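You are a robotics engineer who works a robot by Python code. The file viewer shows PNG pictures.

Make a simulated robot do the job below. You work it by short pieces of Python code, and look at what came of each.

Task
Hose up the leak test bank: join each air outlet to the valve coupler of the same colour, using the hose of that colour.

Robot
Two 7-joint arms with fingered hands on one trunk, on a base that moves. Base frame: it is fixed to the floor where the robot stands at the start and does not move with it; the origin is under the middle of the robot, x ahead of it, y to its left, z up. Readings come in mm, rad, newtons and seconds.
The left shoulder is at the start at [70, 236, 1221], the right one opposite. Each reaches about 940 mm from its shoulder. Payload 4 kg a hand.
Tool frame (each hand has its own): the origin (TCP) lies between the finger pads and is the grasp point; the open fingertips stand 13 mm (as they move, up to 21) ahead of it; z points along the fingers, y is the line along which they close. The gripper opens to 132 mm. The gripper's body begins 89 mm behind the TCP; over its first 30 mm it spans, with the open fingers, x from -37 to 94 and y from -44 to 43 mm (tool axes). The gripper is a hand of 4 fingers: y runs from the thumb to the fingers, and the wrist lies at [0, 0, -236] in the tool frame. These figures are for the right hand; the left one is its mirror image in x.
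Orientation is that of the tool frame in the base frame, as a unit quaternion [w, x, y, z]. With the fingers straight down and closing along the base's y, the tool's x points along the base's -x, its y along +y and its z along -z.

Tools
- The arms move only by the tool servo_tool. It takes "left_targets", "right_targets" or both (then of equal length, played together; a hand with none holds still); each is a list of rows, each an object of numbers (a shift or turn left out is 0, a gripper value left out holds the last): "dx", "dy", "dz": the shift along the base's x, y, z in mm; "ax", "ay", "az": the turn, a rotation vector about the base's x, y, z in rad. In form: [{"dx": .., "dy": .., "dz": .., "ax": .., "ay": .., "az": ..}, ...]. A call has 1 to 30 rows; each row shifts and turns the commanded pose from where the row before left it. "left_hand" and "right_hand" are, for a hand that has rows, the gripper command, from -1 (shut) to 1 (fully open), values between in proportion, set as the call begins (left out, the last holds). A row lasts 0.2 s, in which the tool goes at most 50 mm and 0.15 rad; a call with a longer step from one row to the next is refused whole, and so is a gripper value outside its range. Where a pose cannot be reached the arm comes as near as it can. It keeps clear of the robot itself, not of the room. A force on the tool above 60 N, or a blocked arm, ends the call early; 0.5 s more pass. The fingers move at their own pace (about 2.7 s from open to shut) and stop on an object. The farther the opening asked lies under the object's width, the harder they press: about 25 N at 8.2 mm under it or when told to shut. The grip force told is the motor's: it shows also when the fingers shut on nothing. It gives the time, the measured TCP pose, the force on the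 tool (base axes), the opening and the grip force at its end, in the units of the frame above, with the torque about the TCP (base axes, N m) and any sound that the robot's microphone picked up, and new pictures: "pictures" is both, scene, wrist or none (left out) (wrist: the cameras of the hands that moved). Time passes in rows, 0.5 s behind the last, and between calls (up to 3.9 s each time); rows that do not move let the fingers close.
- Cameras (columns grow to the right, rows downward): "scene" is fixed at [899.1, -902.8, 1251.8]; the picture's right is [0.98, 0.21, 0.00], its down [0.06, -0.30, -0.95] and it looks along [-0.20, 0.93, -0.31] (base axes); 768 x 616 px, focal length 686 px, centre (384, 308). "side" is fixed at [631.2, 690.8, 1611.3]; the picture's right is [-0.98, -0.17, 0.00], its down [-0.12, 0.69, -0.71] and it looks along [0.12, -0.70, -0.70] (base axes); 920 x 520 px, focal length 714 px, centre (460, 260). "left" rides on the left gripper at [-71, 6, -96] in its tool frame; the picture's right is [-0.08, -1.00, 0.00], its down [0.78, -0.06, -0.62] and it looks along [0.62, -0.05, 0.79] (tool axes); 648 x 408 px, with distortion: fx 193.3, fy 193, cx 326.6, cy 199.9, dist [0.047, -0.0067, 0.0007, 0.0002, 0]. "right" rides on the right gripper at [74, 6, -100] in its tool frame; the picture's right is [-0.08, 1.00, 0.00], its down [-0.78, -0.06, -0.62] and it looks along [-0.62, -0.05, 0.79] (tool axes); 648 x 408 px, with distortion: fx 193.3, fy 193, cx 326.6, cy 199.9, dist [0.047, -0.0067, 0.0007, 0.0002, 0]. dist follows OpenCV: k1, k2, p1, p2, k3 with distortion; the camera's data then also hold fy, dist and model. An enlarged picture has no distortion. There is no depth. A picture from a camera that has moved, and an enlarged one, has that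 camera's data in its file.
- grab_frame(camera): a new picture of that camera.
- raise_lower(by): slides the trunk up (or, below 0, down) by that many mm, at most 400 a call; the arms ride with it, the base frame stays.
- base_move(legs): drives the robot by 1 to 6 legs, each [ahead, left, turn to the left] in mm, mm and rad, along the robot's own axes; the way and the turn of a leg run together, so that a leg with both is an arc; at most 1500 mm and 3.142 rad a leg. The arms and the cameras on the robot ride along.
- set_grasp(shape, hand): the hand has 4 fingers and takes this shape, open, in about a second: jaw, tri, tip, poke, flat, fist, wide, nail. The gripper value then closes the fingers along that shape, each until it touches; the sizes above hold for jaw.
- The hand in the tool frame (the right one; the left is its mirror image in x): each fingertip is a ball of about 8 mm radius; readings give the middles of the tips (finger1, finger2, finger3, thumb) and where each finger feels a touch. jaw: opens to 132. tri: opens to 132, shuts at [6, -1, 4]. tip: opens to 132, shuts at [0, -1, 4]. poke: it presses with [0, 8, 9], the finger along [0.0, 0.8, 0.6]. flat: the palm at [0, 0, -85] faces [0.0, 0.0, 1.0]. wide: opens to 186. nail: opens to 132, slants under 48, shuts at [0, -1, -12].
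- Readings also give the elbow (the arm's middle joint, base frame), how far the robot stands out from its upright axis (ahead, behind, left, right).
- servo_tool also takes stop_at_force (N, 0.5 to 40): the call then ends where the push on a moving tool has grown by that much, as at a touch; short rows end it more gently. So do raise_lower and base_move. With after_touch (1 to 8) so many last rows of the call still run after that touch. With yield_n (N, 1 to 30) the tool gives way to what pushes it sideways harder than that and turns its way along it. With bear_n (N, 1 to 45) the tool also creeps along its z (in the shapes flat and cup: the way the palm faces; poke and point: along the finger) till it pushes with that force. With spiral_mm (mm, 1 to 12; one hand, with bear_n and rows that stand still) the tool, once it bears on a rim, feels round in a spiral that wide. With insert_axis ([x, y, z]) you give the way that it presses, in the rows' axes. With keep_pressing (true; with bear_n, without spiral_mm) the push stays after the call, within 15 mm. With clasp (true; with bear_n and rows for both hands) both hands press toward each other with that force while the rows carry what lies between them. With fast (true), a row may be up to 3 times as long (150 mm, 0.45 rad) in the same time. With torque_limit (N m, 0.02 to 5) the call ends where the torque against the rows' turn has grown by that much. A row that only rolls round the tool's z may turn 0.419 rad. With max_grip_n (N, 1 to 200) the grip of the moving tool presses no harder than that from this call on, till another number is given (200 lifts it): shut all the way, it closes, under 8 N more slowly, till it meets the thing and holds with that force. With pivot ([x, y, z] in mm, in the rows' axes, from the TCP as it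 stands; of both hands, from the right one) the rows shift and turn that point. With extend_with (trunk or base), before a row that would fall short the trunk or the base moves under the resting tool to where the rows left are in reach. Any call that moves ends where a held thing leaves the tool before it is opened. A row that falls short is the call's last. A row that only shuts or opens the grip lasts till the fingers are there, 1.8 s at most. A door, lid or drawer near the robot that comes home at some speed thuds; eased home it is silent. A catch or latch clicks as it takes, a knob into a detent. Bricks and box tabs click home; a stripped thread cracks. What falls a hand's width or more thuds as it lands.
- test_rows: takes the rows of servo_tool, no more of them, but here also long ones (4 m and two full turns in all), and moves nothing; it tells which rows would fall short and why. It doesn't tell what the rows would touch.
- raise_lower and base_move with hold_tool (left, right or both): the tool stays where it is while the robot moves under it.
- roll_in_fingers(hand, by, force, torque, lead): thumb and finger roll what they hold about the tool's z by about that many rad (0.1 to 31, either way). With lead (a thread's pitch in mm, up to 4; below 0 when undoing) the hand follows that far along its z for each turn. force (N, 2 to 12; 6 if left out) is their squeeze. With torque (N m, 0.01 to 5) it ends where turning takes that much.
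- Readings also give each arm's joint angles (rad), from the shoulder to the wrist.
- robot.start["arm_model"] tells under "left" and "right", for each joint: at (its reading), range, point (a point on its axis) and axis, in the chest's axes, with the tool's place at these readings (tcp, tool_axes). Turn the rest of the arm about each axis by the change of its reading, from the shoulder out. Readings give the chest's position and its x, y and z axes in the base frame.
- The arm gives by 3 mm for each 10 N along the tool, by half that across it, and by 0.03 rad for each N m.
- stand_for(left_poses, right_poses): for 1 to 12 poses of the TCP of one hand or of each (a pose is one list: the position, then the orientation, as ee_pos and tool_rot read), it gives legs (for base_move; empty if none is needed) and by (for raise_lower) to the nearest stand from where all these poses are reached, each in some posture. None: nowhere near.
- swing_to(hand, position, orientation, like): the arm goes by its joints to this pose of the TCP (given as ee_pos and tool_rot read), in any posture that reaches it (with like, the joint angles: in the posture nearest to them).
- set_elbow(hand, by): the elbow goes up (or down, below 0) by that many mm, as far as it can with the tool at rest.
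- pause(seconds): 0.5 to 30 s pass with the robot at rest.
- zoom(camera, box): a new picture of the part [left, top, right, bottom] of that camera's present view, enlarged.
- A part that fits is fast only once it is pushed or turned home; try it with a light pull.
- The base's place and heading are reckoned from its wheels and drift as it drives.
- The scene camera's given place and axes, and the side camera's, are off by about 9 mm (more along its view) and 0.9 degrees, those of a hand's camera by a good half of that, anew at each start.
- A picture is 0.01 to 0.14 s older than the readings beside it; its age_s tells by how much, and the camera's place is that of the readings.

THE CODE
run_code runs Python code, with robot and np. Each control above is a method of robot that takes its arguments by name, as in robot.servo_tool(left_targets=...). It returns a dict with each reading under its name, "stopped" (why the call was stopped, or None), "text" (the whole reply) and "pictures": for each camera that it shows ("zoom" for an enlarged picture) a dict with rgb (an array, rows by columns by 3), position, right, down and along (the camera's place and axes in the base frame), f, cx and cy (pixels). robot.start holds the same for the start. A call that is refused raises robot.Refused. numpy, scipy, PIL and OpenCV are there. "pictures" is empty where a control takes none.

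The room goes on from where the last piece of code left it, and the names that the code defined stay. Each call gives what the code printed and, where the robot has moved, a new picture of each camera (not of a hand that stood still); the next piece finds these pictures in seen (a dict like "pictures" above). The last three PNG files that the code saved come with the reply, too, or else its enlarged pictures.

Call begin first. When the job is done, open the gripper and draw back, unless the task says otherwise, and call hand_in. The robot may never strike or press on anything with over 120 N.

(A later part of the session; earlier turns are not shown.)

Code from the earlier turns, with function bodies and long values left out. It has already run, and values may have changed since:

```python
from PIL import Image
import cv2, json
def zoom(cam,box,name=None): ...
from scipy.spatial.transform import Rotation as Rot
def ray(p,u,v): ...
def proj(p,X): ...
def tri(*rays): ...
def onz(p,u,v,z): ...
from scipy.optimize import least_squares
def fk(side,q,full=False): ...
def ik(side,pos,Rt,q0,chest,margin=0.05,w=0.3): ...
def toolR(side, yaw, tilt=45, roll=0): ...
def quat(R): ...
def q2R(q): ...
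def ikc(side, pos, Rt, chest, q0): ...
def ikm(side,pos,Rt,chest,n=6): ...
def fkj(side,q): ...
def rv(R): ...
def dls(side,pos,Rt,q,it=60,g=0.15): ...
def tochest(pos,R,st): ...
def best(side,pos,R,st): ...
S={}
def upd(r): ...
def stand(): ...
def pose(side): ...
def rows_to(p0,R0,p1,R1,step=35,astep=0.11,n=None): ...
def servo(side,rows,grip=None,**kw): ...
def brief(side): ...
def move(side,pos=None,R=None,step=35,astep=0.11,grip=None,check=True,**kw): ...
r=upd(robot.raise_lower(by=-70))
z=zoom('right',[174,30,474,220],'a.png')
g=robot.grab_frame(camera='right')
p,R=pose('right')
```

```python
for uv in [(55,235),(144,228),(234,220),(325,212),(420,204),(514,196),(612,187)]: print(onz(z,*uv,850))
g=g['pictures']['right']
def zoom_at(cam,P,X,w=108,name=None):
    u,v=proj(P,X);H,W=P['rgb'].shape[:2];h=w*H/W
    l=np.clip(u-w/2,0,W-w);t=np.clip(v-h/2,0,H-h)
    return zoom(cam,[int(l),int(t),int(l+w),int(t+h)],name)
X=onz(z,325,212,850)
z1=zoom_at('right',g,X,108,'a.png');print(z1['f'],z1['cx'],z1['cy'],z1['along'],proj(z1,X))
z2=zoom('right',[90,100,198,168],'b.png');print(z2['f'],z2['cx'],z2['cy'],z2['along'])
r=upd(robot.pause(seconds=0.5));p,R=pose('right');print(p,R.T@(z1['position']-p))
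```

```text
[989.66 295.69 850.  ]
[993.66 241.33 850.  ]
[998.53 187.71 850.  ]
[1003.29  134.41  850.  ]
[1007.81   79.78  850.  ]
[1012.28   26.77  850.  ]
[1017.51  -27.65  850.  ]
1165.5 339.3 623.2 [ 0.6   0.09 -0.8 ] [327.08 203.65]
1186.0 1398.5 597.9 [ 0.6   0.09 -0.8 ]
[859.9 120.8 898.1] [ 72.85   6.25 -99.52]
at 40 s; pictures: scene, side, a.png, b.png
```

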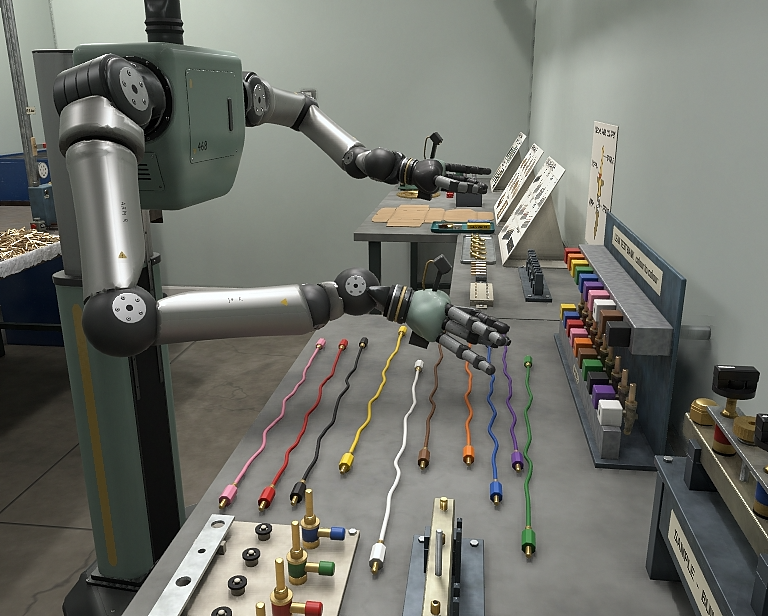

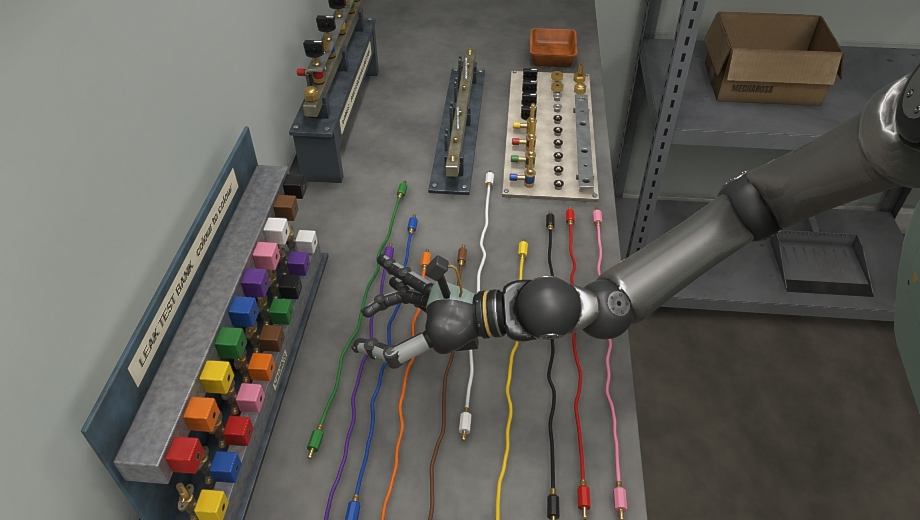

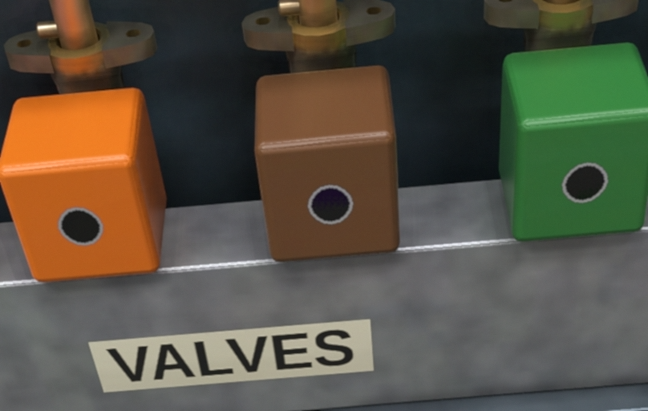

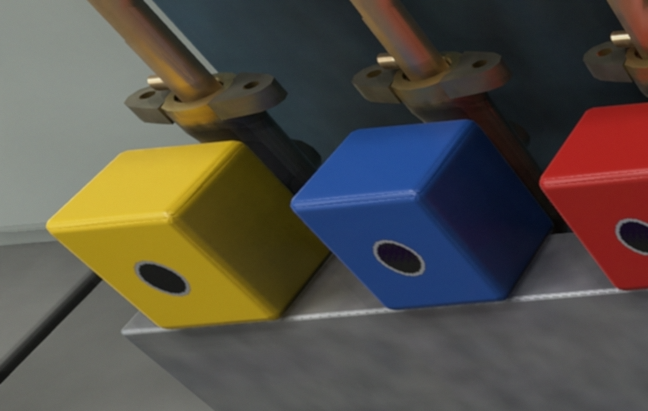

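```python
from scipy import ndimage as ndi
LOW=['yellow','blue','red','pink','orange','brown','green','black','purple','white']
TOP=['red','orange','yellow','green','blue','purple','pink','white','brown','black']
G=np.array([979.4,131.6,865.7,np.radians(4.9),48.0,108.0,0.,0.])  # low5 xyz, yaw, pitch, row dz, top dn, top dt
def gaxes(G):
    return np.array([np.cos(G[3]),np.sin(G[3]),0]),np.array([-np.sin(G[3]),np.cos(G[3]),0]),np.array([0,0,1.])
def hole(G,row,i):
    n,t,u=gaxes(G)
    return G[:3]+t*(5-i)*G[4]+row*(u*G[5]+n*G[6]+t*G[7])
def warp(P,C,ex,ey,hx,hy,s):
    a=np.arange(-hx*s,hx*s+1)/s;b=np.arange(-hy*s,hy*s+1)/s
    A,B=np.meshgrid(a,b);X=C+A[...,None]*ex+B[...,None]*ey
    uv=proj(P,X.reshape(-1,3)).reshape(A.shape+(2,)).astype(np.float32)-0.5
    return cv2.remap(P['rgb'],uv[...,0],uv[...,1],cv2.INTER_CUBIC),uv
def find_hole(P,X,G,srch=9,r0=3.9):
    n,t,u=gaxes(G);s=6;h=int(srch+7)
    im,uv=warp(P,X,-t,-u,h,h,s)
    H,W=P['rgb'].shape[:2];c=uv[h*s,h*s]
    if not(15<c[0]<W-15 and 15<c[1]<H-15): return None
    gr=im.astype(np.float32).min(2)
    gr=np.sqrt(gr)
    yy,xx=np.mgrid[-6*s:6*s+1,-6*s:6*s+1]/s;rr=np.hypot(xx,yy)
    ring=np.exp(-((rr-(r0+.55))/.4)**2);inner=np.exp(-((rr-(r0-.8))/.6)**2)
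    # sectors so that whole ring must respond
    ang=np.arctan2(yy,xx);resp=[]
    for k in range(8):
        m=np.clip(np.cos(ang-k*np.pi/4),0,1)**4
        K=ring*m/(ring*m).sum()-inner*m/(inner*m).sum()
        resp.append(cv2.filter2D(gr,-1,K.astype(np.float32)))
    resp=np.array(resp);sc=resp.mean(0)+resp.min(0)
    m=7*s;sub=sc[m:-m,m:-m];j,i=np.unravel_index(sub.argmax(),sub.shape);j+=m;i+=m
    best=sc[j,i];cx,cy=float(i),float(j)
    for it in range(2):
        th=np.linspace(0,2*np.pi,48,endpoint=False);rs=np.arange(2.4,5.3,.05)
        pr=ndi.map_coordinates(ndi.gaussian_filter(gr,.8),[cy+np.outer(np.sin(th),rs)*s,cx+np.outer(np.cos(th),rs)*s],order=1)
        re=rs[np.gradient(pr,axis=1).argmax(1)]
        A=np.stack([np.ones(48),np.cos(th),np.sin(th),np.cos(2*th),np.sin(2*th)],1)
        f=least_squares(lambda c:A@c-re,[r0,0,0,0,0],loss='soft_l1',f_scale=.08)
        cx+=f.x[1]*s;cy+=f.x[2]*s
    Xh=X-t*(cx/s-h)-u*(cy/s-h)
    return dict(uv=proj(P,Xh),X=Xh,score=float(best),r=f.x[0],res=float(np.median(np.abs(f.fun))),im=im,c=(cx,cy))
for zz,ids in ((z1,(4,5,6)),(z2,(0,1)),(z,range(2,9))):
    for i in ids:
        d=find_hole(zz,hole(G,0,i),G)
        if d: print(i,d['uv'],d['X']-hole(G,0,i),round(d['score'],1),round(d['r'],2),round(d['res'],2))
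def nopic(P): return {a:b for a,b in P.items() if a!='rgb'}
OBS=[];VIEWS=[]
def survey(cam,rows=(0,1),srch=9):
    g=robot.grab_frame(camera=cam)['pictures'][cam];H,W=g['rgb'].shape[:2];vi=len(VIEWS);VIEWS.append((cam,nopic(g),pose(cam) if cam in('left','right') else None));n=0
    for row in rows:
        for grp in ((0,1),(2,3),(4,5),(6,7),(8,9)):
            Xs=np.array([hole(G,row,i) for i in grp]);uv=proj(g,Xs)
            if ((Xs-g['position'])@g['along']).min()<40: continue
            if uv[:,0].min()<10 or uv[:,0].max()>W-10 or uv[:,1].min()<10 or uv[:,1].max()>H-10: continue
            zz=zoom_at(cam,g,Xs.mean(0),max(W/6,2.0*np.abs(uv[0]-uv[1]).max()))
            for i in grp:
                d=find_hole(zz,hole(G,row,i),G,srch)
                if d and d['score']>3 and d['res']<.15: OBS.append((vi,row,i,nopic(zz),d['uv'],d['score'],d['r']));n+=1
    return n
print(survey('right'))
```

```text
4 [ 49.66 264.31] [-0.66  7.7  -8.13] 1.5 4.21 0.35
5 [330.46 205.  ] [ 0.05 -0.62 -0.33] 2.0 3.43 0.04
6 [585.01 183.08] [ 0.07 -0.77 -0.32] 2.4 3.44 0.03
0 [166.78 315.24] [-0.66  7.64 -8.89] 1.5 3.85 0.35
1 [399.28 258.37] [-0.03  0.31 -0.53] 1.9 3.41 0.04
2 [ 55.96 236.19] [-0.    0.   -0.61] 1.6 2.99 0.06
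3 [144.4  228.44] [ 0.02 -0.24 -0.52] 6.2 3.1 0.06
4 [234.55 220.62] [ 0.04 -0.47 -0.48] 1.7 3.08 0.04
5 [326.27 212.61] [ 0.05 -0.62 -0.4 ] 2.0 3.07 0.05
6 [419.79 204.53] [ 0.07 -0.79 -0.37] 1.6 3.09 0.05
7 [513.02 210.06] [ 0.17 -1.99 -8.32] 1.1 3.89 0.38
8 [612.07 187.88] [ 0.09 -1.01 -0.31] 2.1 3.03 0.04
3
at 40 s; pictures: 044_zoom.png, 045_zoom.png, 046_zoom.png
```

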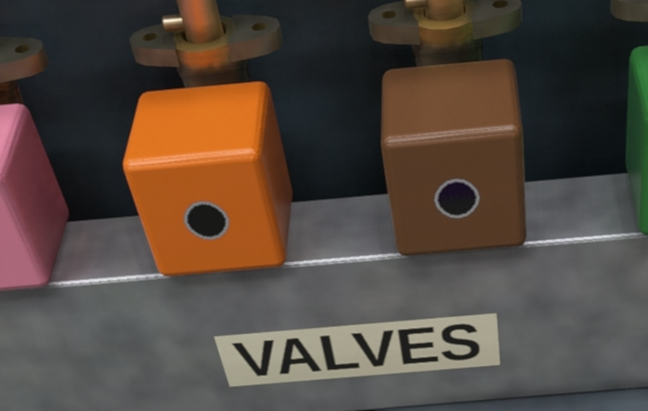

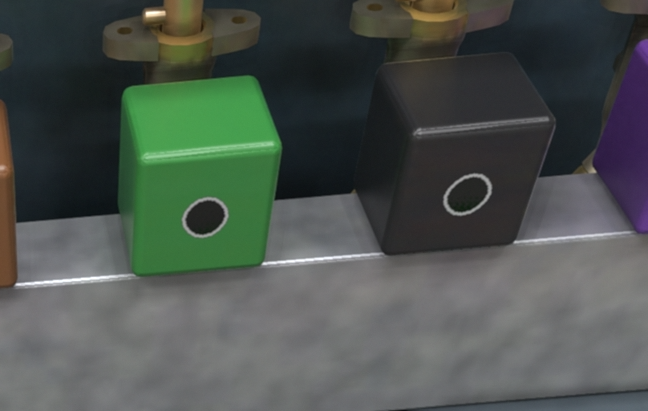

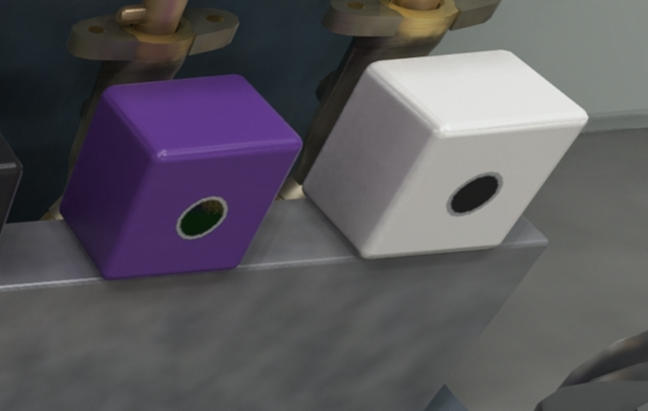

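```python
find_hole.__defaults__=(9,3.4)
import inspect
OBS.clear();VIEWS.clear()
print(survey('right',srch=5))
poses=[([870,20,935],4,90,0),([850,250,935],4,95,0),([860,150,960],30,90,-15),([860,200,900],-15,75,25),([900,40,880],4,60,25),([890,280,880],4,55,10),([800,120,930],4,85,30),([890,130,985],4,70,0)]
for pos,yaw,tilt,roll in poses:
    move('right',pos,toolR('right',yaw,tilt,roll));upd(robot.pause(seconds=0.5))
    print(pos,survey('right',srch=7),np.round(S['right_joint angles'],2),S['right_elbow'])
for o in OBS[::6]: print(o[:3],round(o[5],1),round(o[6],2))
```

```text
10
[870, 20, 935] 16 [ 0.23  0.78 -0.81  1.77  0.62 -0.27  2.26] [339.4, -177.3, 1001.6]
[850, 250, 935] 13 [ 0.3   0.23 -1.02  1.59  0.91 -0.19  1.8 ] [373.9, -0.4, 925.7]
[860, 150, 960] 11 [ 0.35  0.79 -0.85  1.79  0.24 -0.06  2.62] [369.5, -180.3, 1016.6]
[860, 200, 900] 14 [ 0.44  0.01 -1.06  1.41  1.38 -0.62  1.14] [420.7, 71.0, 942.2]
[900, 40, 880] 6 [ 0.27  0.42 -0.55  1.72  0.42 -0.89  1.51] [373.4, -78.0, 944.8]
[890, 280, 880] 8 [ 0.48  0.   -0.88  1.47  0.83 -1.01  1.47] [438.4, 74.0, 955.5]
[800, 120, 930] 15 [ 0.23  0.64 -1.05  1.96  0.96 -0.47  1.39] [340.6, -136.4, 964.4]
[890, 130, 985] 17 [ 0.4   0.53 -0.68  1.93  0.26 -0.94  2.14] [403.5, -110.3, 972.4]
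(0, 0, 0) 7.6 3.43
(0, 0, 6) 9.8 3.44
(1, 0, 2) 9.0 3.39
(1, 1, 2) 12.8 3.41
(1, 1, 8) 11.1 3.44
(2, 0, 7) 10.6 3.43
(2, 1, 5) 11.3 3.49
(3, 1, 0) 8.0 3.36
(3, 1, 6) 13.8 3.38
(4, 0, 4) 8.7 3.45
(4, 1, 6) 11.0 3.46
(5, 0, 6) 9.5 3.47
(6, 0, 2) 9.4 3.46
(7, 0, 0) 8.2 3.47
(7, 0, 6) 9.1 3.39
(7, 1, 7) 13.0 3.41
(8, 0, 4) 7.5 3.36
(8, 1, 2) 8.1 3.47
(8, 1, 8) 8.0 3.45
at 58 s; pictures: scene, right, side, 132_zoom.png, 133_zoom.png, 134_zoom.png
```

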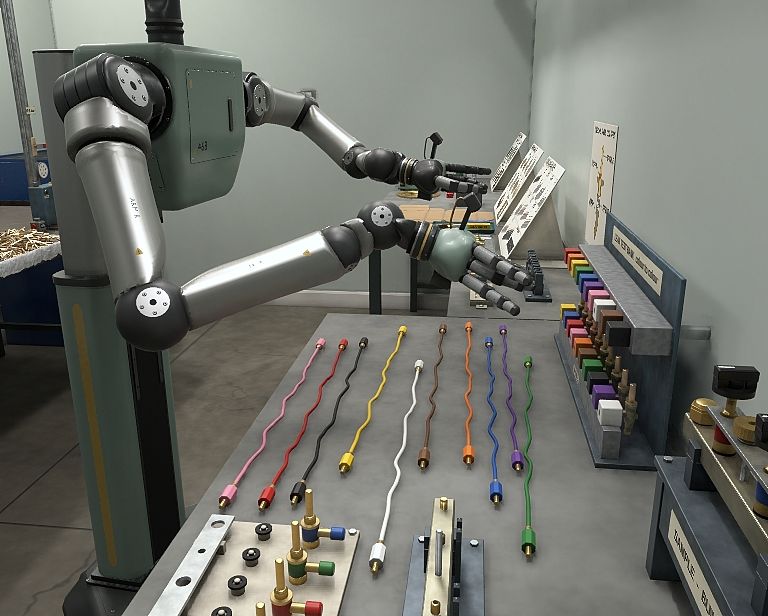

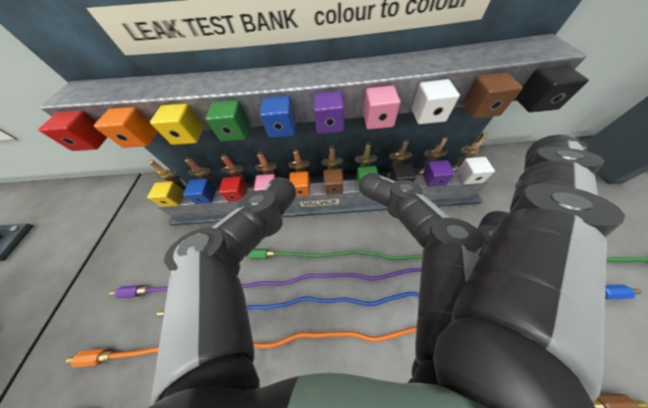

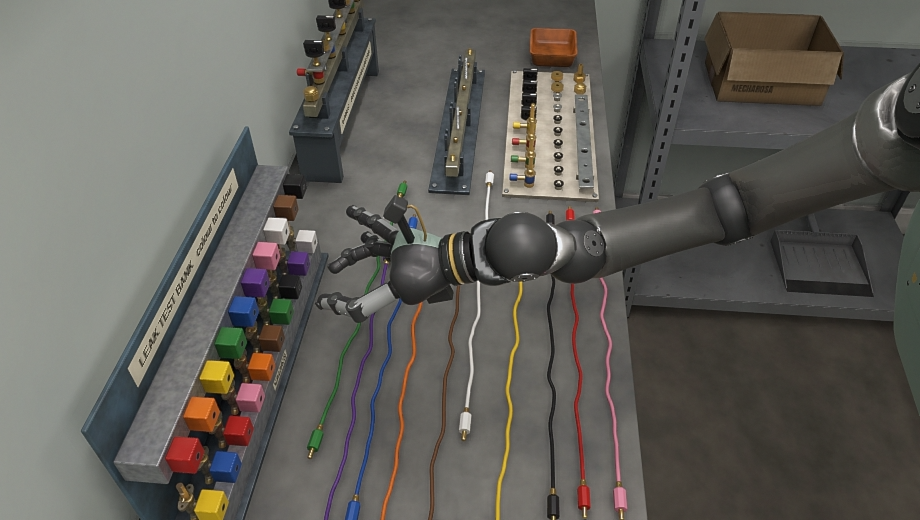

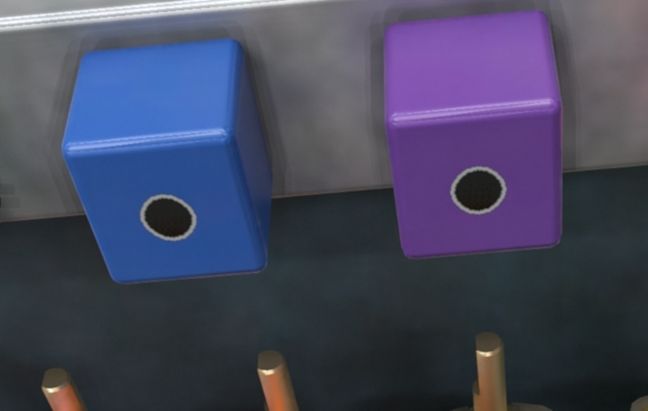

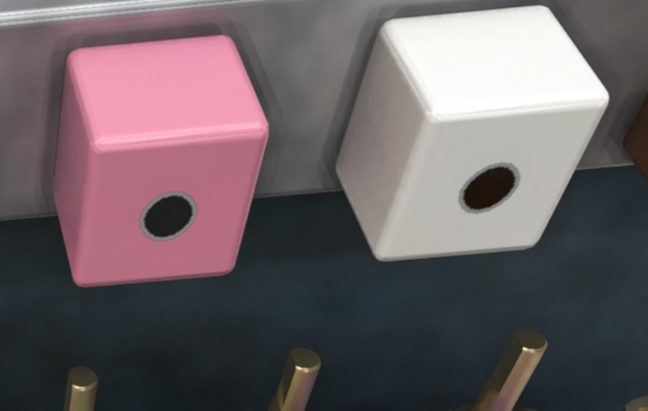

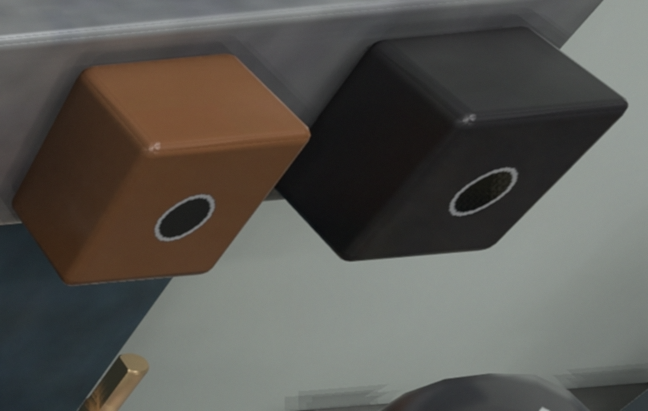

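```python
def blank(): Image.new('RGB',(8,8)).save('n.png')
CAL={k:np.zeros(6) for k in('left','right','scene','side')}
def corr(P,c):
    Rc=np.stack([P['right'],P['down'],P['along']],1)
    U,_,Vt=np.linalg.svd(Rc);Rc=U@Vt
    Q=dict(P);Q['position']=np.array(P['position'])+Rc@c[:3];Rn=Rc@cv2.Rodrigues(np.array(c[3:6],float))[0]
    Q['right'],Q['down'],Q['along']=Rn.T;return Q
def ba(cam,vis,G0,c0,fixc=False):
    ob=[o for o in OBS if o[0] in vis];nv=len(vis)
    def f(x):
        G=x[:8];c=x[8:14];v=x[14:].reshape(nv,6);res=[]
        for vi,row,i,P,uv,_,_ in ob:
            Q=corr(P,c+v[vis.index(vi)]);X=hole(G,row,i)
            res+=list((proj(Q,X)-uv)/P['f']*((X-Q['position'])@Q['along'])/0.1)
        return np.r_[res,(v/np.array([.35]*3+[.0015]*3)).ravel(),(c-c0)/(np.array([4]*3+[.008]*3)*(0.01 if fixc else 1))]
    s=least_squares(f,np.r_[G0,c0,np.zeros(6*nv)],x_scale=np.r_[1,1,1,.01,.2,1,1,1,[1,1,1,.005,.005,.005]*(nv+1)],loss='soft_l1')
    cov=np.linalg.inv(s.jac.T@s.jac)
    return s.x[:8],s.x[8:14],s.x[14:].reshape(nv,6),s.fun[:2*len(ob)]*.1,np.sqrt(np.diag(cov))[:14]
G,CAL['right'],vv,res,sd=ba('right',list(range(len(VIEWS))),G,np.zeros(6))
print(G,np.degrees(G[3]));print(CAL['right'][:3],np.degrees(CAL['right'][3:]));print(vv*[1,1,1,57,57,57]);print(res.std(),np.abs(res).max());print(sd*[1,1,1,57,1,1,1,1,1,1,1,57,57,57])
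for cam,P,(p,R) in VIEWS: print(R.T@(P['position']-p),np.round(R.T@P['along'],4).tolist(),np.round(R.T@P['right'],4).tolist())
blank()
```

```text
[980.66 132.6  861.13   0.09  47.96 107.9   -0.06  -0.01] 5.108143931578289
[-0.9   1.26  5.68] [ 0.16 -0.07 -0.03]
[[-0.05  0.42 -0.29 -0.05  0.01 -0.04]
 [ 0.04  0.29 -0.12 -0.05 -0.04  0.01]
 [-0.06 -0.68  0.19 -0.01 -0.03  0.11]
 [-0.38 -0.04  0.13  0.06 -0.03  0.02]
 [-0.09 -0.01  0.    0.01 -0.04 -0.06]
 [-0.35 -0.5   0.37  0.03 -0.05 -0.02]
 [ 0.06 -0.51 -0.61  0.13  0.11  0.01]
 [ 0.49  0.19 -0.07 -0.04  0.03  0.06]
 [ 0.67  0.47  0.23 -0.03  0.1  -0.05]]
0.05254776280636992 0.5170194101115978
[0.76 0.5  0.67 0.08 0.08 0.18 0.2  0.03 0.52 0.85 0.6  0.1  0.06 0.07]
[ 73.01   6.06 -99.34] [-0.6123, -0.0467, 0.7892] [-0.0791, 0.9969, -0.0024]
[ 73.76   5.87 -98.76] [-0.6145, -0.0473, 0.7874] [-0.0777, 0.997, -0.0008]
[  72.95    6.74 -101.69] [-0.6134, -0.0489, 0.7883] [-0.0767, 0.9971, 0.0021]
[  73.64    7.38 -100.67] [-0.6169, -0.0494, 0.7855] [-0.0776, 0.997, 0.0017]
[  73.27    5.1  -100.65] [-0.6142, -0.0494, 0.7875] [-0.0781, 0.9969, 0.0015]
[ 73.73   5.47 -99.49] [-0.6152, -0.0457, 0.7871] [-0.0788, 0.9969, -0.0037]
[  71.88    5.91 -100.37] [-0.6135, -0.0497, 0.788] [-0.0794, 0.9968, 0.001]
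[ 73.59   5.31 -99.06] [-0.6137, -0.0498, 0.7879] [-0.0794, 0.9969, 0.0012]
[ 74.35   5.61 -99.28] [-0.6135, -0.0475, 0.7883] [-0.0788, 0.9969, -0.0013]
at 58 s; pictures: n.png
```

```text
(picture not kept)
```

```python
def frame(cam): return corr(robot.grab_frame(camera=cam)['pictures'][cam],CAL[cam])
def zat(cam,X,w=108,name=None,g=None):
    g=g or frame(cam);return corr(zoom_at(cam,g,X,w,name),CAL[cam])
move('right',[760,120,930],toolR('right',50,55,5));print(brief('right'))
move('right',[722,170,860],toolR('right',95,45,8));print(brief('right'),S['right_elbow'])
V1=zat('right',[722,183,805],130,'a.png');print(V1['position'],V1['f'])
move('right',[722,110,870],toolR('right',80,65,20));print(brief('right'),S['right_elbow'])
V2=zat('right',[722,183,805],130,'b.png');print(V2['position'],V2['f'])
```

```text
right pos [760.0, 117.8, 929.1] F [-0.4, -0.6, 0.8] open 40.4 grip 0.0 q [0.3, 0.95, -0.41, 2.04, -0.81, -0.27, 2.55] stop None
right pos [721.7, 169.3, 862.6] F [-0.1, 0.1, 0.1] open 40.4 grip 0.0 q [0.73, 0.77, -0.78, 1.6, -1.24, 0.1, 1.94] stop None [451.4, -179.1, 1067.6]
[711.51 148.5  979.44] 969.0
right pos [720.6, 111.3, 869.9] F [0.9, 0.3, 0.3] open 40.4 grip 0.0 q [0.3, 0.96, -0.53, 1.69, -0.81, 0.38, 1.78] stop None [347.3, -225.8, 1053.5]
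[679.8   59.43 967.45] 971.3
at 64 s; pictures: scene, right, side, a.png, b.png
```

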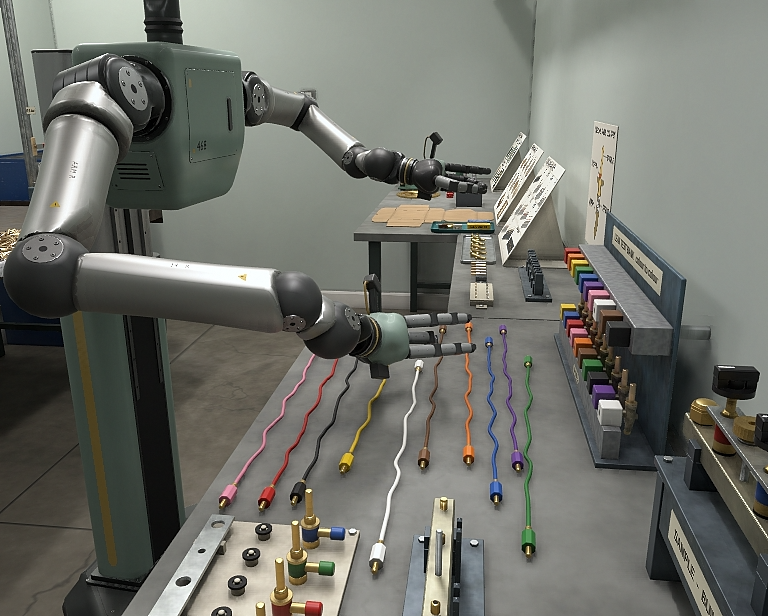

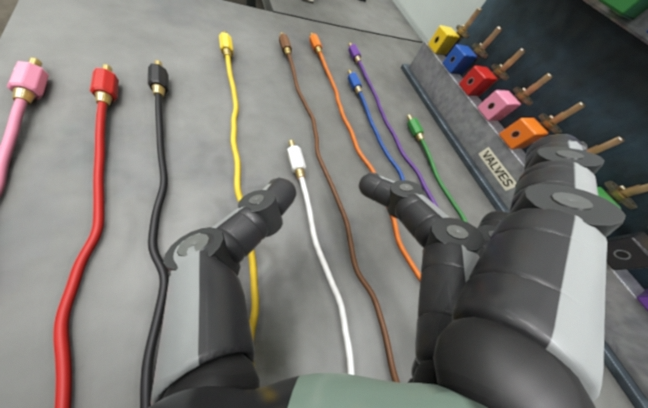

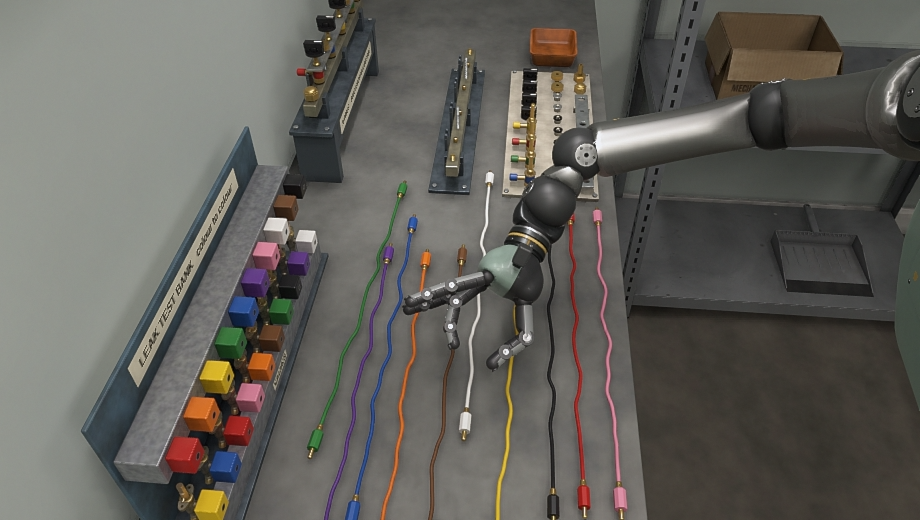

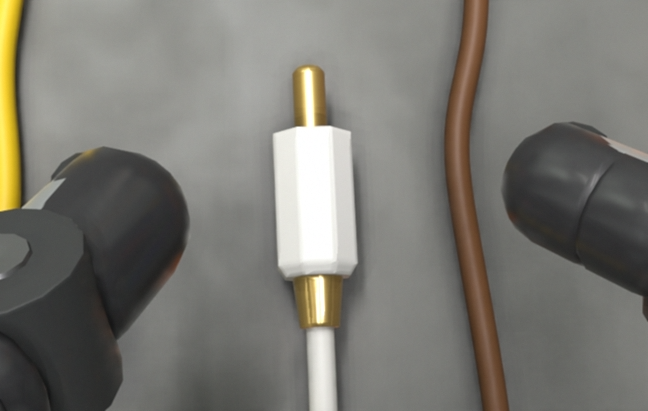

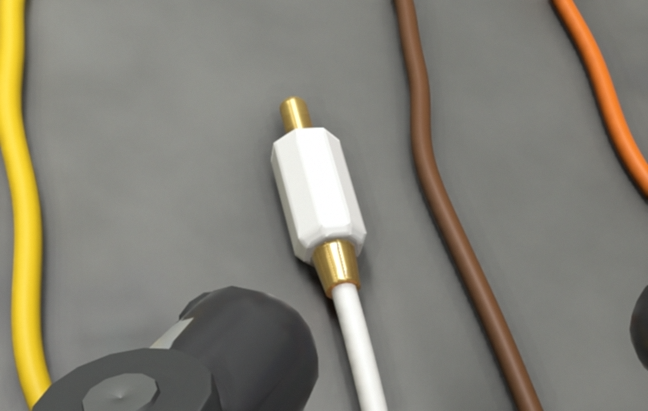

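```python
for nm,a,b in (('tip',(309,71),(292,104)),('ferrule rear',(321,325),(345,291)),('top front',(312,126),(314,128))):
    print(nm,*tri(ray(V1,*a),ray(V2,*b)))
zc=806
for nm,uv in dict(tip=(309,65),fl=(273,133),fr=(351,132),rl=(278,266),rr=(358,265),pl=(293,100),pr=(326,100),rear=(318,272),hl=(307,370),hr=(336,370)).items(): print(nm,onz(V1,*uv,zc))
Image.fromarray(cv2.resize(V1['rgb'][40:360,220:420],None,fx=2.5,fy=2.5,interpolation=cv2.INTER_CUBIC)).save('a.png')
Image.fromarray(cv2.resize(V2['rgb'][60:340,220:420],None,fx=2.5,fy=2.5,interpolation=cv2.INTER_CUBIC)).save('b.png')
```

```text
tip [717.6  207.41 808.14] [0.1, 0.1]
ferrule rear [721.96 160.92 806.9 ] [0.4, 0.4]
top front [718.9  194.74 815.47] [0.8, 0.8]
tip [717.49 209.35 806.  ]
fl [711.43 195.97 806.  ]
fr [725.78 197.01 806.  ]
rl [713.46 171.42 806.  ]
rr [727.92 172.29 806.  ]
pl [714.82 202.45 806.  ]
pr [720.92 202.83 806.  ]
rear [720.72 170.67 806.  ]
hl [719.46 153.01 806.  ]
hr [724.63 153.21 806.  ]
at 64 s; pictures: a.png, b.png
```

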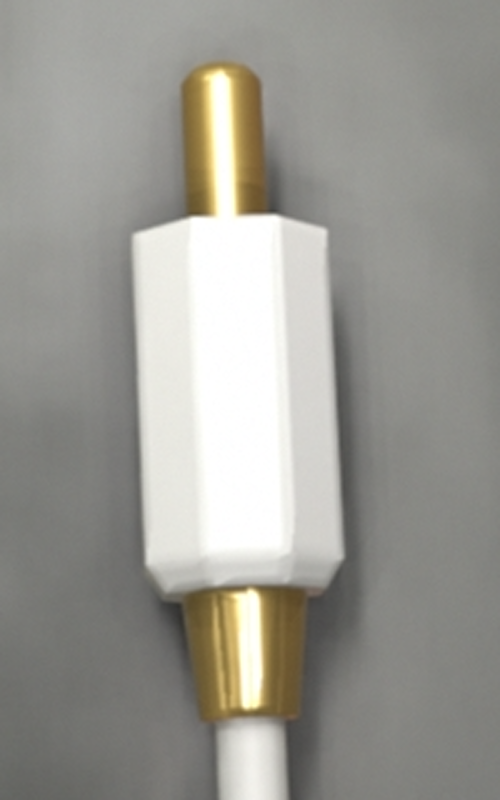

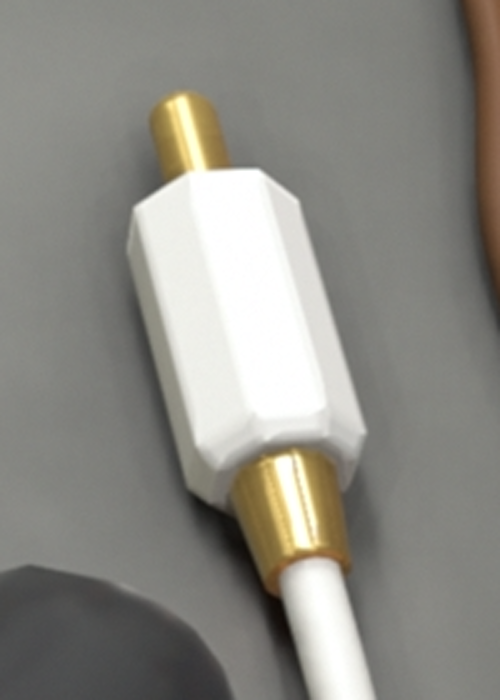

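```python
PC=np.array([0,-1.2,4.5])
def gval(op): return op/66.-1
def tips(side):
    p,R=pose(side);return p+np.array(S[side+'_fingertips'])@R.T
def settle(side,pos,R,n=2,tol=0.6,**kw):
    for k in range(n):
        p,Rn=pose(side)
        if np.linalg.norm(p-pos)<tol and np.linalg.norm(rv(Rn@R.T))<.006: break
        servo(side,rows_to(p,Rn,pos,R,10,.03)+[{}],**kw)
R=toolR('right',95.4,40,4);C=np.array([720.0,181.5,809.0])
move('right',C+[0,0,50]-R@PC,R,grip=gval(23));move('right',C+[0,0,12]-R@PC,R,step=15);settle('right',C+[0,0,12]-R@PC,R)
print(brief('right'),tips('right'))
zat('right',C,130,'a.png')
r=servo('right',[dict(dz=-2)]*5+[dict(dz=-.7)]*8,stop_at_force=2.5);print(r['text'][:200]);print(brief('right'),tips('right'))
print([k for k in r if 'touch' in k],[r[k] for k in r if 'touch' in k])
zat('right',C,130,'b.png')
zoom('side',[400,360,540,470],'c.png')
```

```text
right pos [720.4, 179.3, 824.6] F [1.0, -1.1, -0.2] open 23.0 grip 0.0 q [0.84, 0.74, -0.99, 1.54, -1.19, 0.08, 2.0] stop None [[819.15 198.6  857.36]
 [739.12 184.25 822.33]
 [817.44 167.31 821.36]
 [699.38 179.23 821.46]]
time_s: 69.8
left_ee_pos: [779.2, 614.9, 1060.9]
left_tool_rot: [0.639, 0.066, 0.764, -0.055]
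left_contact_force: [-0.3, -0.4, -0.5]
left_wrist_torque: [0.0, -0.01, 0.0]
left_opening: 23.7
left_finger
right pos [722.0, 178.8, 816.7] F [0.3, 0.0, -0.5] open 23.0 grip 0.1 q [0.84, 0.73, -1.0, 1.52, -1.18, 0.08, 1.98] stop stopped in row 6 (right hand): the force on the tool changed by as much as was asked; the commanded pose now lies on the row's line, as far along as the tool got [[820.75 197.87 849.58]
 [740.73 183.73 814.46]
 [819.02 166.65 813.51]
 [700.98 178.77 813.55]]
[] []
at 70 s; pictures: scene, right, side, a.png, b.png, c.png
```

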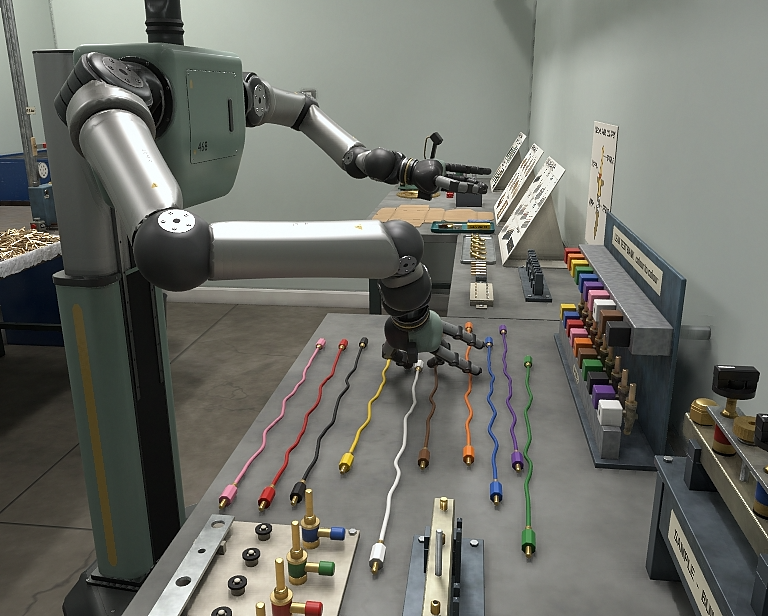

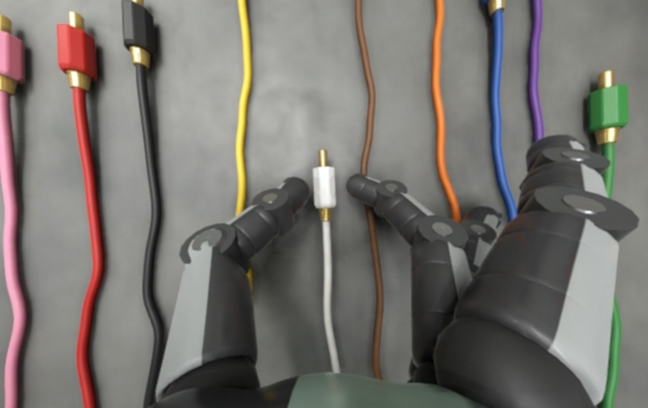

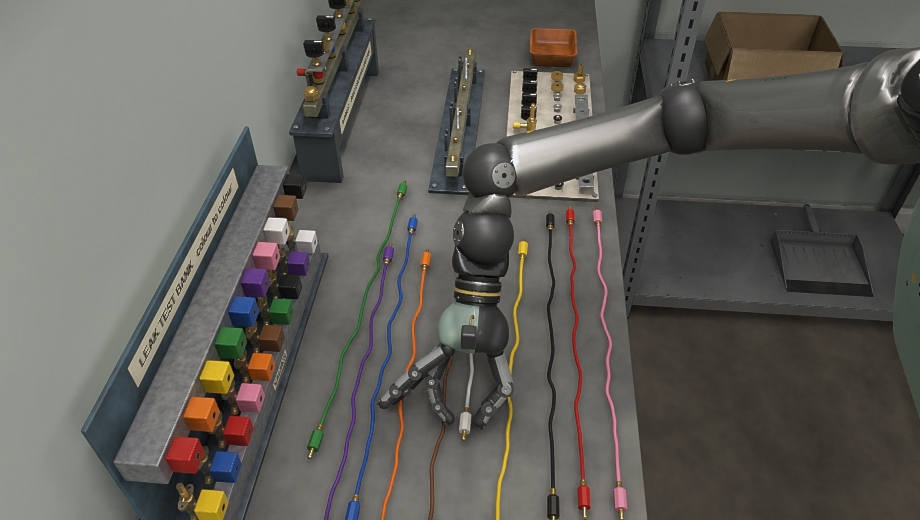

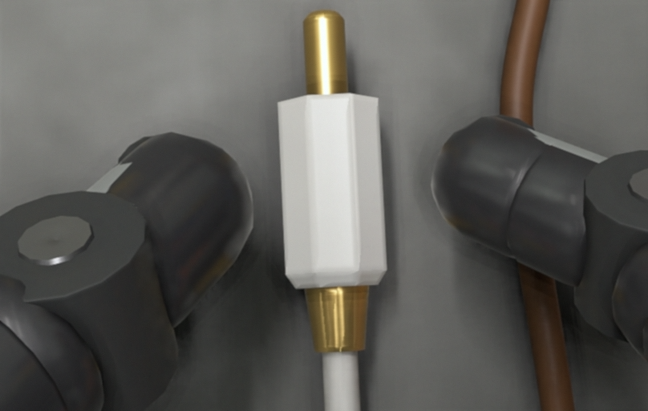

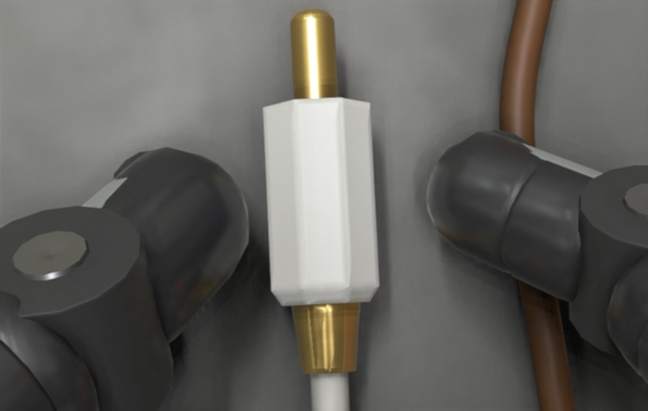

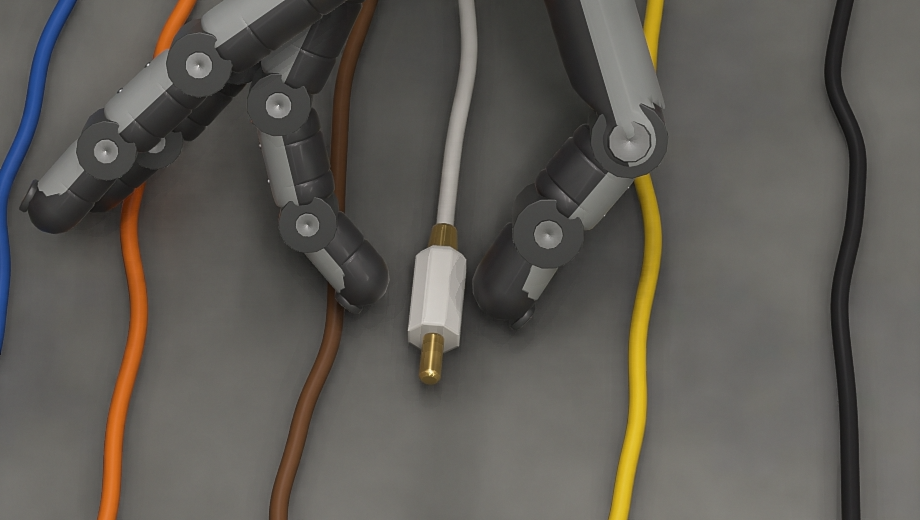

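```python
r=servo('right',[dict(dx=-1.5,dz=1.5)]+[{}]*4,grip=gval(19));print(brief('right'))
for k in range(8):
    r=servo('right',[dict(dz=-1.2),{},{}])
    t=tips('right');print(t[1:,2],t[[1,3],0],r['right_mean force'],r['right_wrist_torque'],[ (k,r[k]) for k in r if 'feel' in k or 'touch' in k])
    if r['right_mean force'][2]>4: break
print(r['text'])
zat('right',C,130,'b.png')
zoom('side',[400,360,540,470],'c.png')
```

```text
right pos [719.4, 178.7, 817.5] F [-0.1, -0.6, -0.8] open 19.7 grip 0.1 q [0.83, 0.74, -1.0, 1.52, -1.18, 0.08, 1.99] stop None
[815.21 818.73 813.17] [738.02 701.82] [0.2, 0.08, 0.01] [0.03, 0.03, 0.0] []
[814.04 815.93 811.97] [738.61 702.42] [-0.29, -0.3, 1.63] [-0.03, 0.04, 0.01] [('right_touch', [None, None, None, [-6.2, -20.3, 14.3]])]
[813.77 815.64 811.81] [738.52 702.31] [-0.93, -0.41, 4.63] [0.02, 0.09, 0.02] [('right_touch', [None, None, None, [-6.3, -20.8, 14.3]])]
time_s: 73.3
left_ee_pos: [778.8, 614.8, 1061.0]
left_tool_rot: [0.639, 0.066, 0.764, -0.055]
left_contact_force: [0.2, 0.3, 0.6]
left_mean force: [0.41, 0.15, 0.06]
left_wrist_torque: [-0.02, 0.0, -0.01]
left_opening: 23.7
left_finger_force: 0.1
left_shape: tip
left_fingertips: [[-22.4, 101.1, -10.1], [0.1, 19.1, 4.8], [22.9, 100.7, -10.1], [0.1, -22.2, 4.4]]
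left_joint angles: [-0.052, 1.52, -0.496, 2.285, 0.41, -0.503, 2.791]
left_elbow: [286.3, 866.5, 1217.7]
right_ee_pos: [721.4, 179.3, 816.0]
right_tool_rot: [-0.23, 0.622, 0.704, 0.254]
right_contact_force: [-0.3, -0.3, 4.4]
right_mean force: [-0.93, -0.41, 4.63]
right_wrist_torque: [0.02, 0.09, 0.02]
right_opening: 19.7
right_finger_force: 0.1
right_shape: tip
right_fingertips: [[22.8, 102.0, -12.2], [0.9, 17.4, 5.3], [-23.4, 100.6, -9.7], [-0.8, -19.3, 3.0]]
right_touch: [-, -, -, [-6.3, -20.8, 14.3]]
right_joint angles: [0.838, 0.733, -1.002, 1.518, -1.183, 0.075, 1.984]
right_elbow: [475.6, -162.9, 1077.4]
right joints allow a turn about the tool's z of: [1.047, -5.585]
trunk travel left (down, up): [-729.0, 211.0]
robot x, y, heading: [189.5, 284.4, 0.005]
stands out: [646.0, 288.0, 655.0, 531.0]
chest position: [192.7, 285.0, 1250.6]
chest axes: [[1.0, -0.0001, -0.0023], [0.0001, 1.0, -0.0006], [0.0023, 0.0006, 1.0]]
at 73 s; pictures: scene, right, side, b.png, c.png
```

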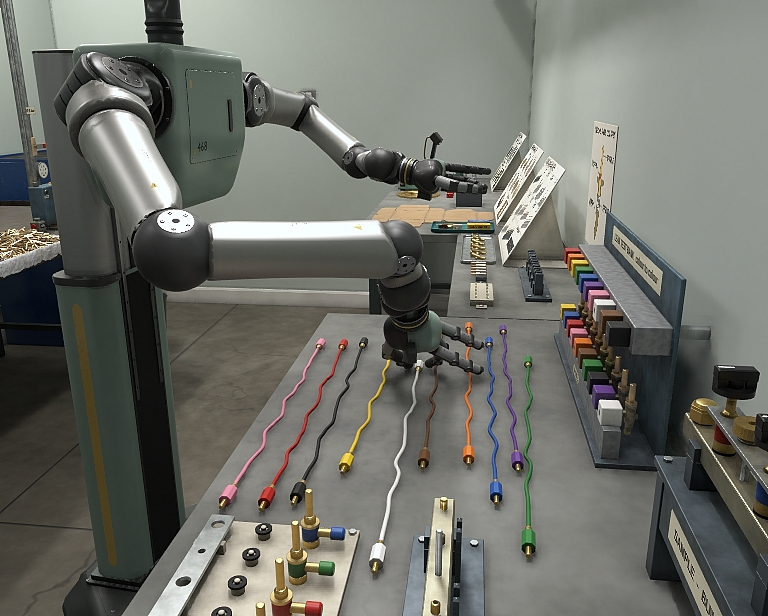

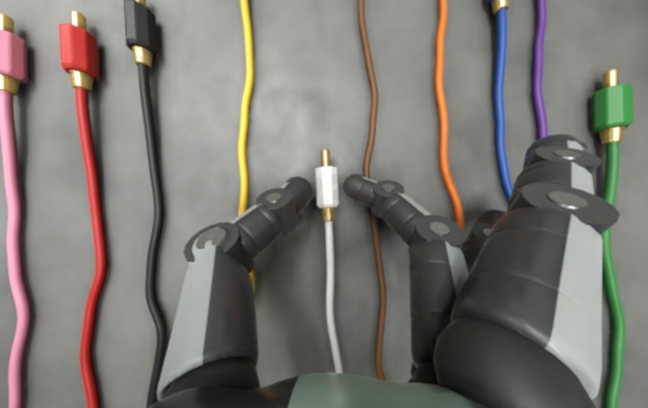

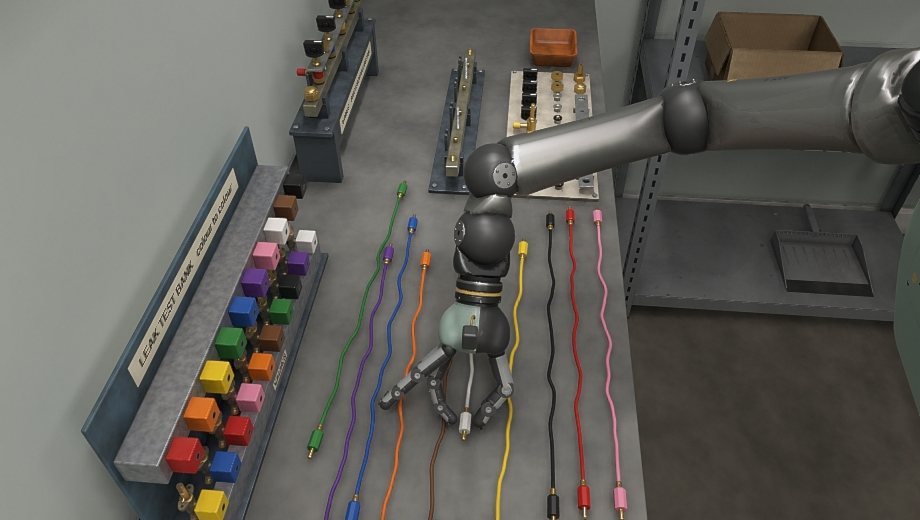

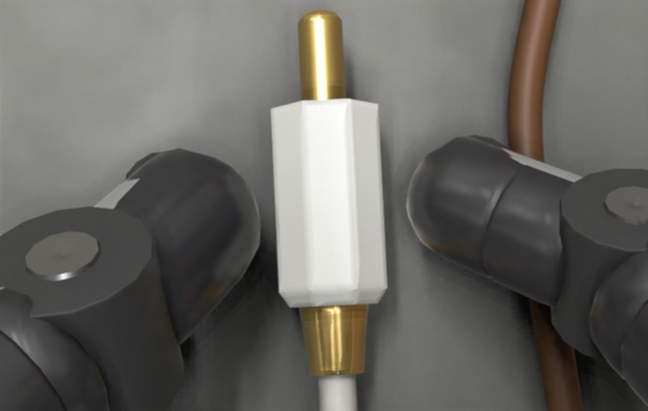

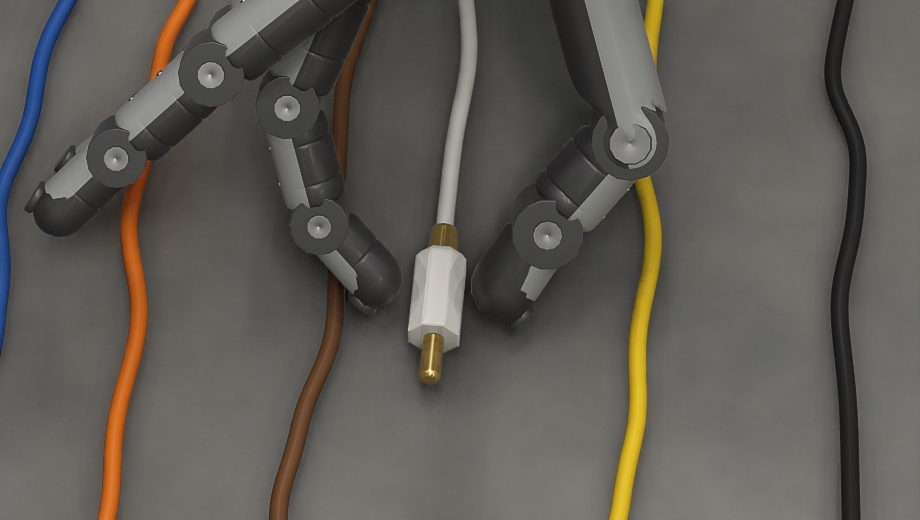

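```python
r=servo('right',[dict(dz=1.0),{}]);print(r['right_contact_force'])
r=servo('right',[{}]*6,grip=-1,max_grip_n=10);print(brief('right'),r.get('right_touch'),r['right_fingertips'],r['right_mean force'])
zat('right',C,130,'a.png')
r=servo('right',[dict(dz=4)]*5+[{}]*3);print(brief('right'),r.get('right_touch'),r['right_fingertips'],r['right_mean force'])
zat('right',C+[0,0,20],130,'b.png')
zoom('side',[400,360,540,470],'c.png')
```

```text
[-0.8, -0.3, 3.4]
right pos [722.3, 179.2, 816.9] F [0.6, -0.2, 3.4] open 8.1 grip 10.2 q [0.84, 0.74, -1.0, 1.53, -1.18, 0.07, 1.98] stop None [None, [-1.4, 7.4, 6.7], None, [-1.2, -4.9, 4.5]] [[23.3, 80.4, 4.0], [0.4, 11.8, 4.4], [-23.0, 85.6, -0.5], [0.5, -12.5, 2.8]] [-0.06, 0.37, 2.87]
right pos [720.3, 179.2, 835.0] F [-0.1, -0.1, 0.3] open 6.6 grip 4.9 q [0.86, 0.75, -0.98, 1.56, -1.21, 0.07, 2.03] stop None [None, [-2.0, 7.1, 6.7], None, [-2.5, -4.9, 5.8]] [[23.2, 82.9, 1.1], [0.4, 11.8, 4.4], [-23.1, 83.5, 0.2], [0.4, -12.8, 4.2]] [-0.05, -0.12, -0.51]
at 78 s; pictures: scene, right, side, a.png, b.png, c.png
```

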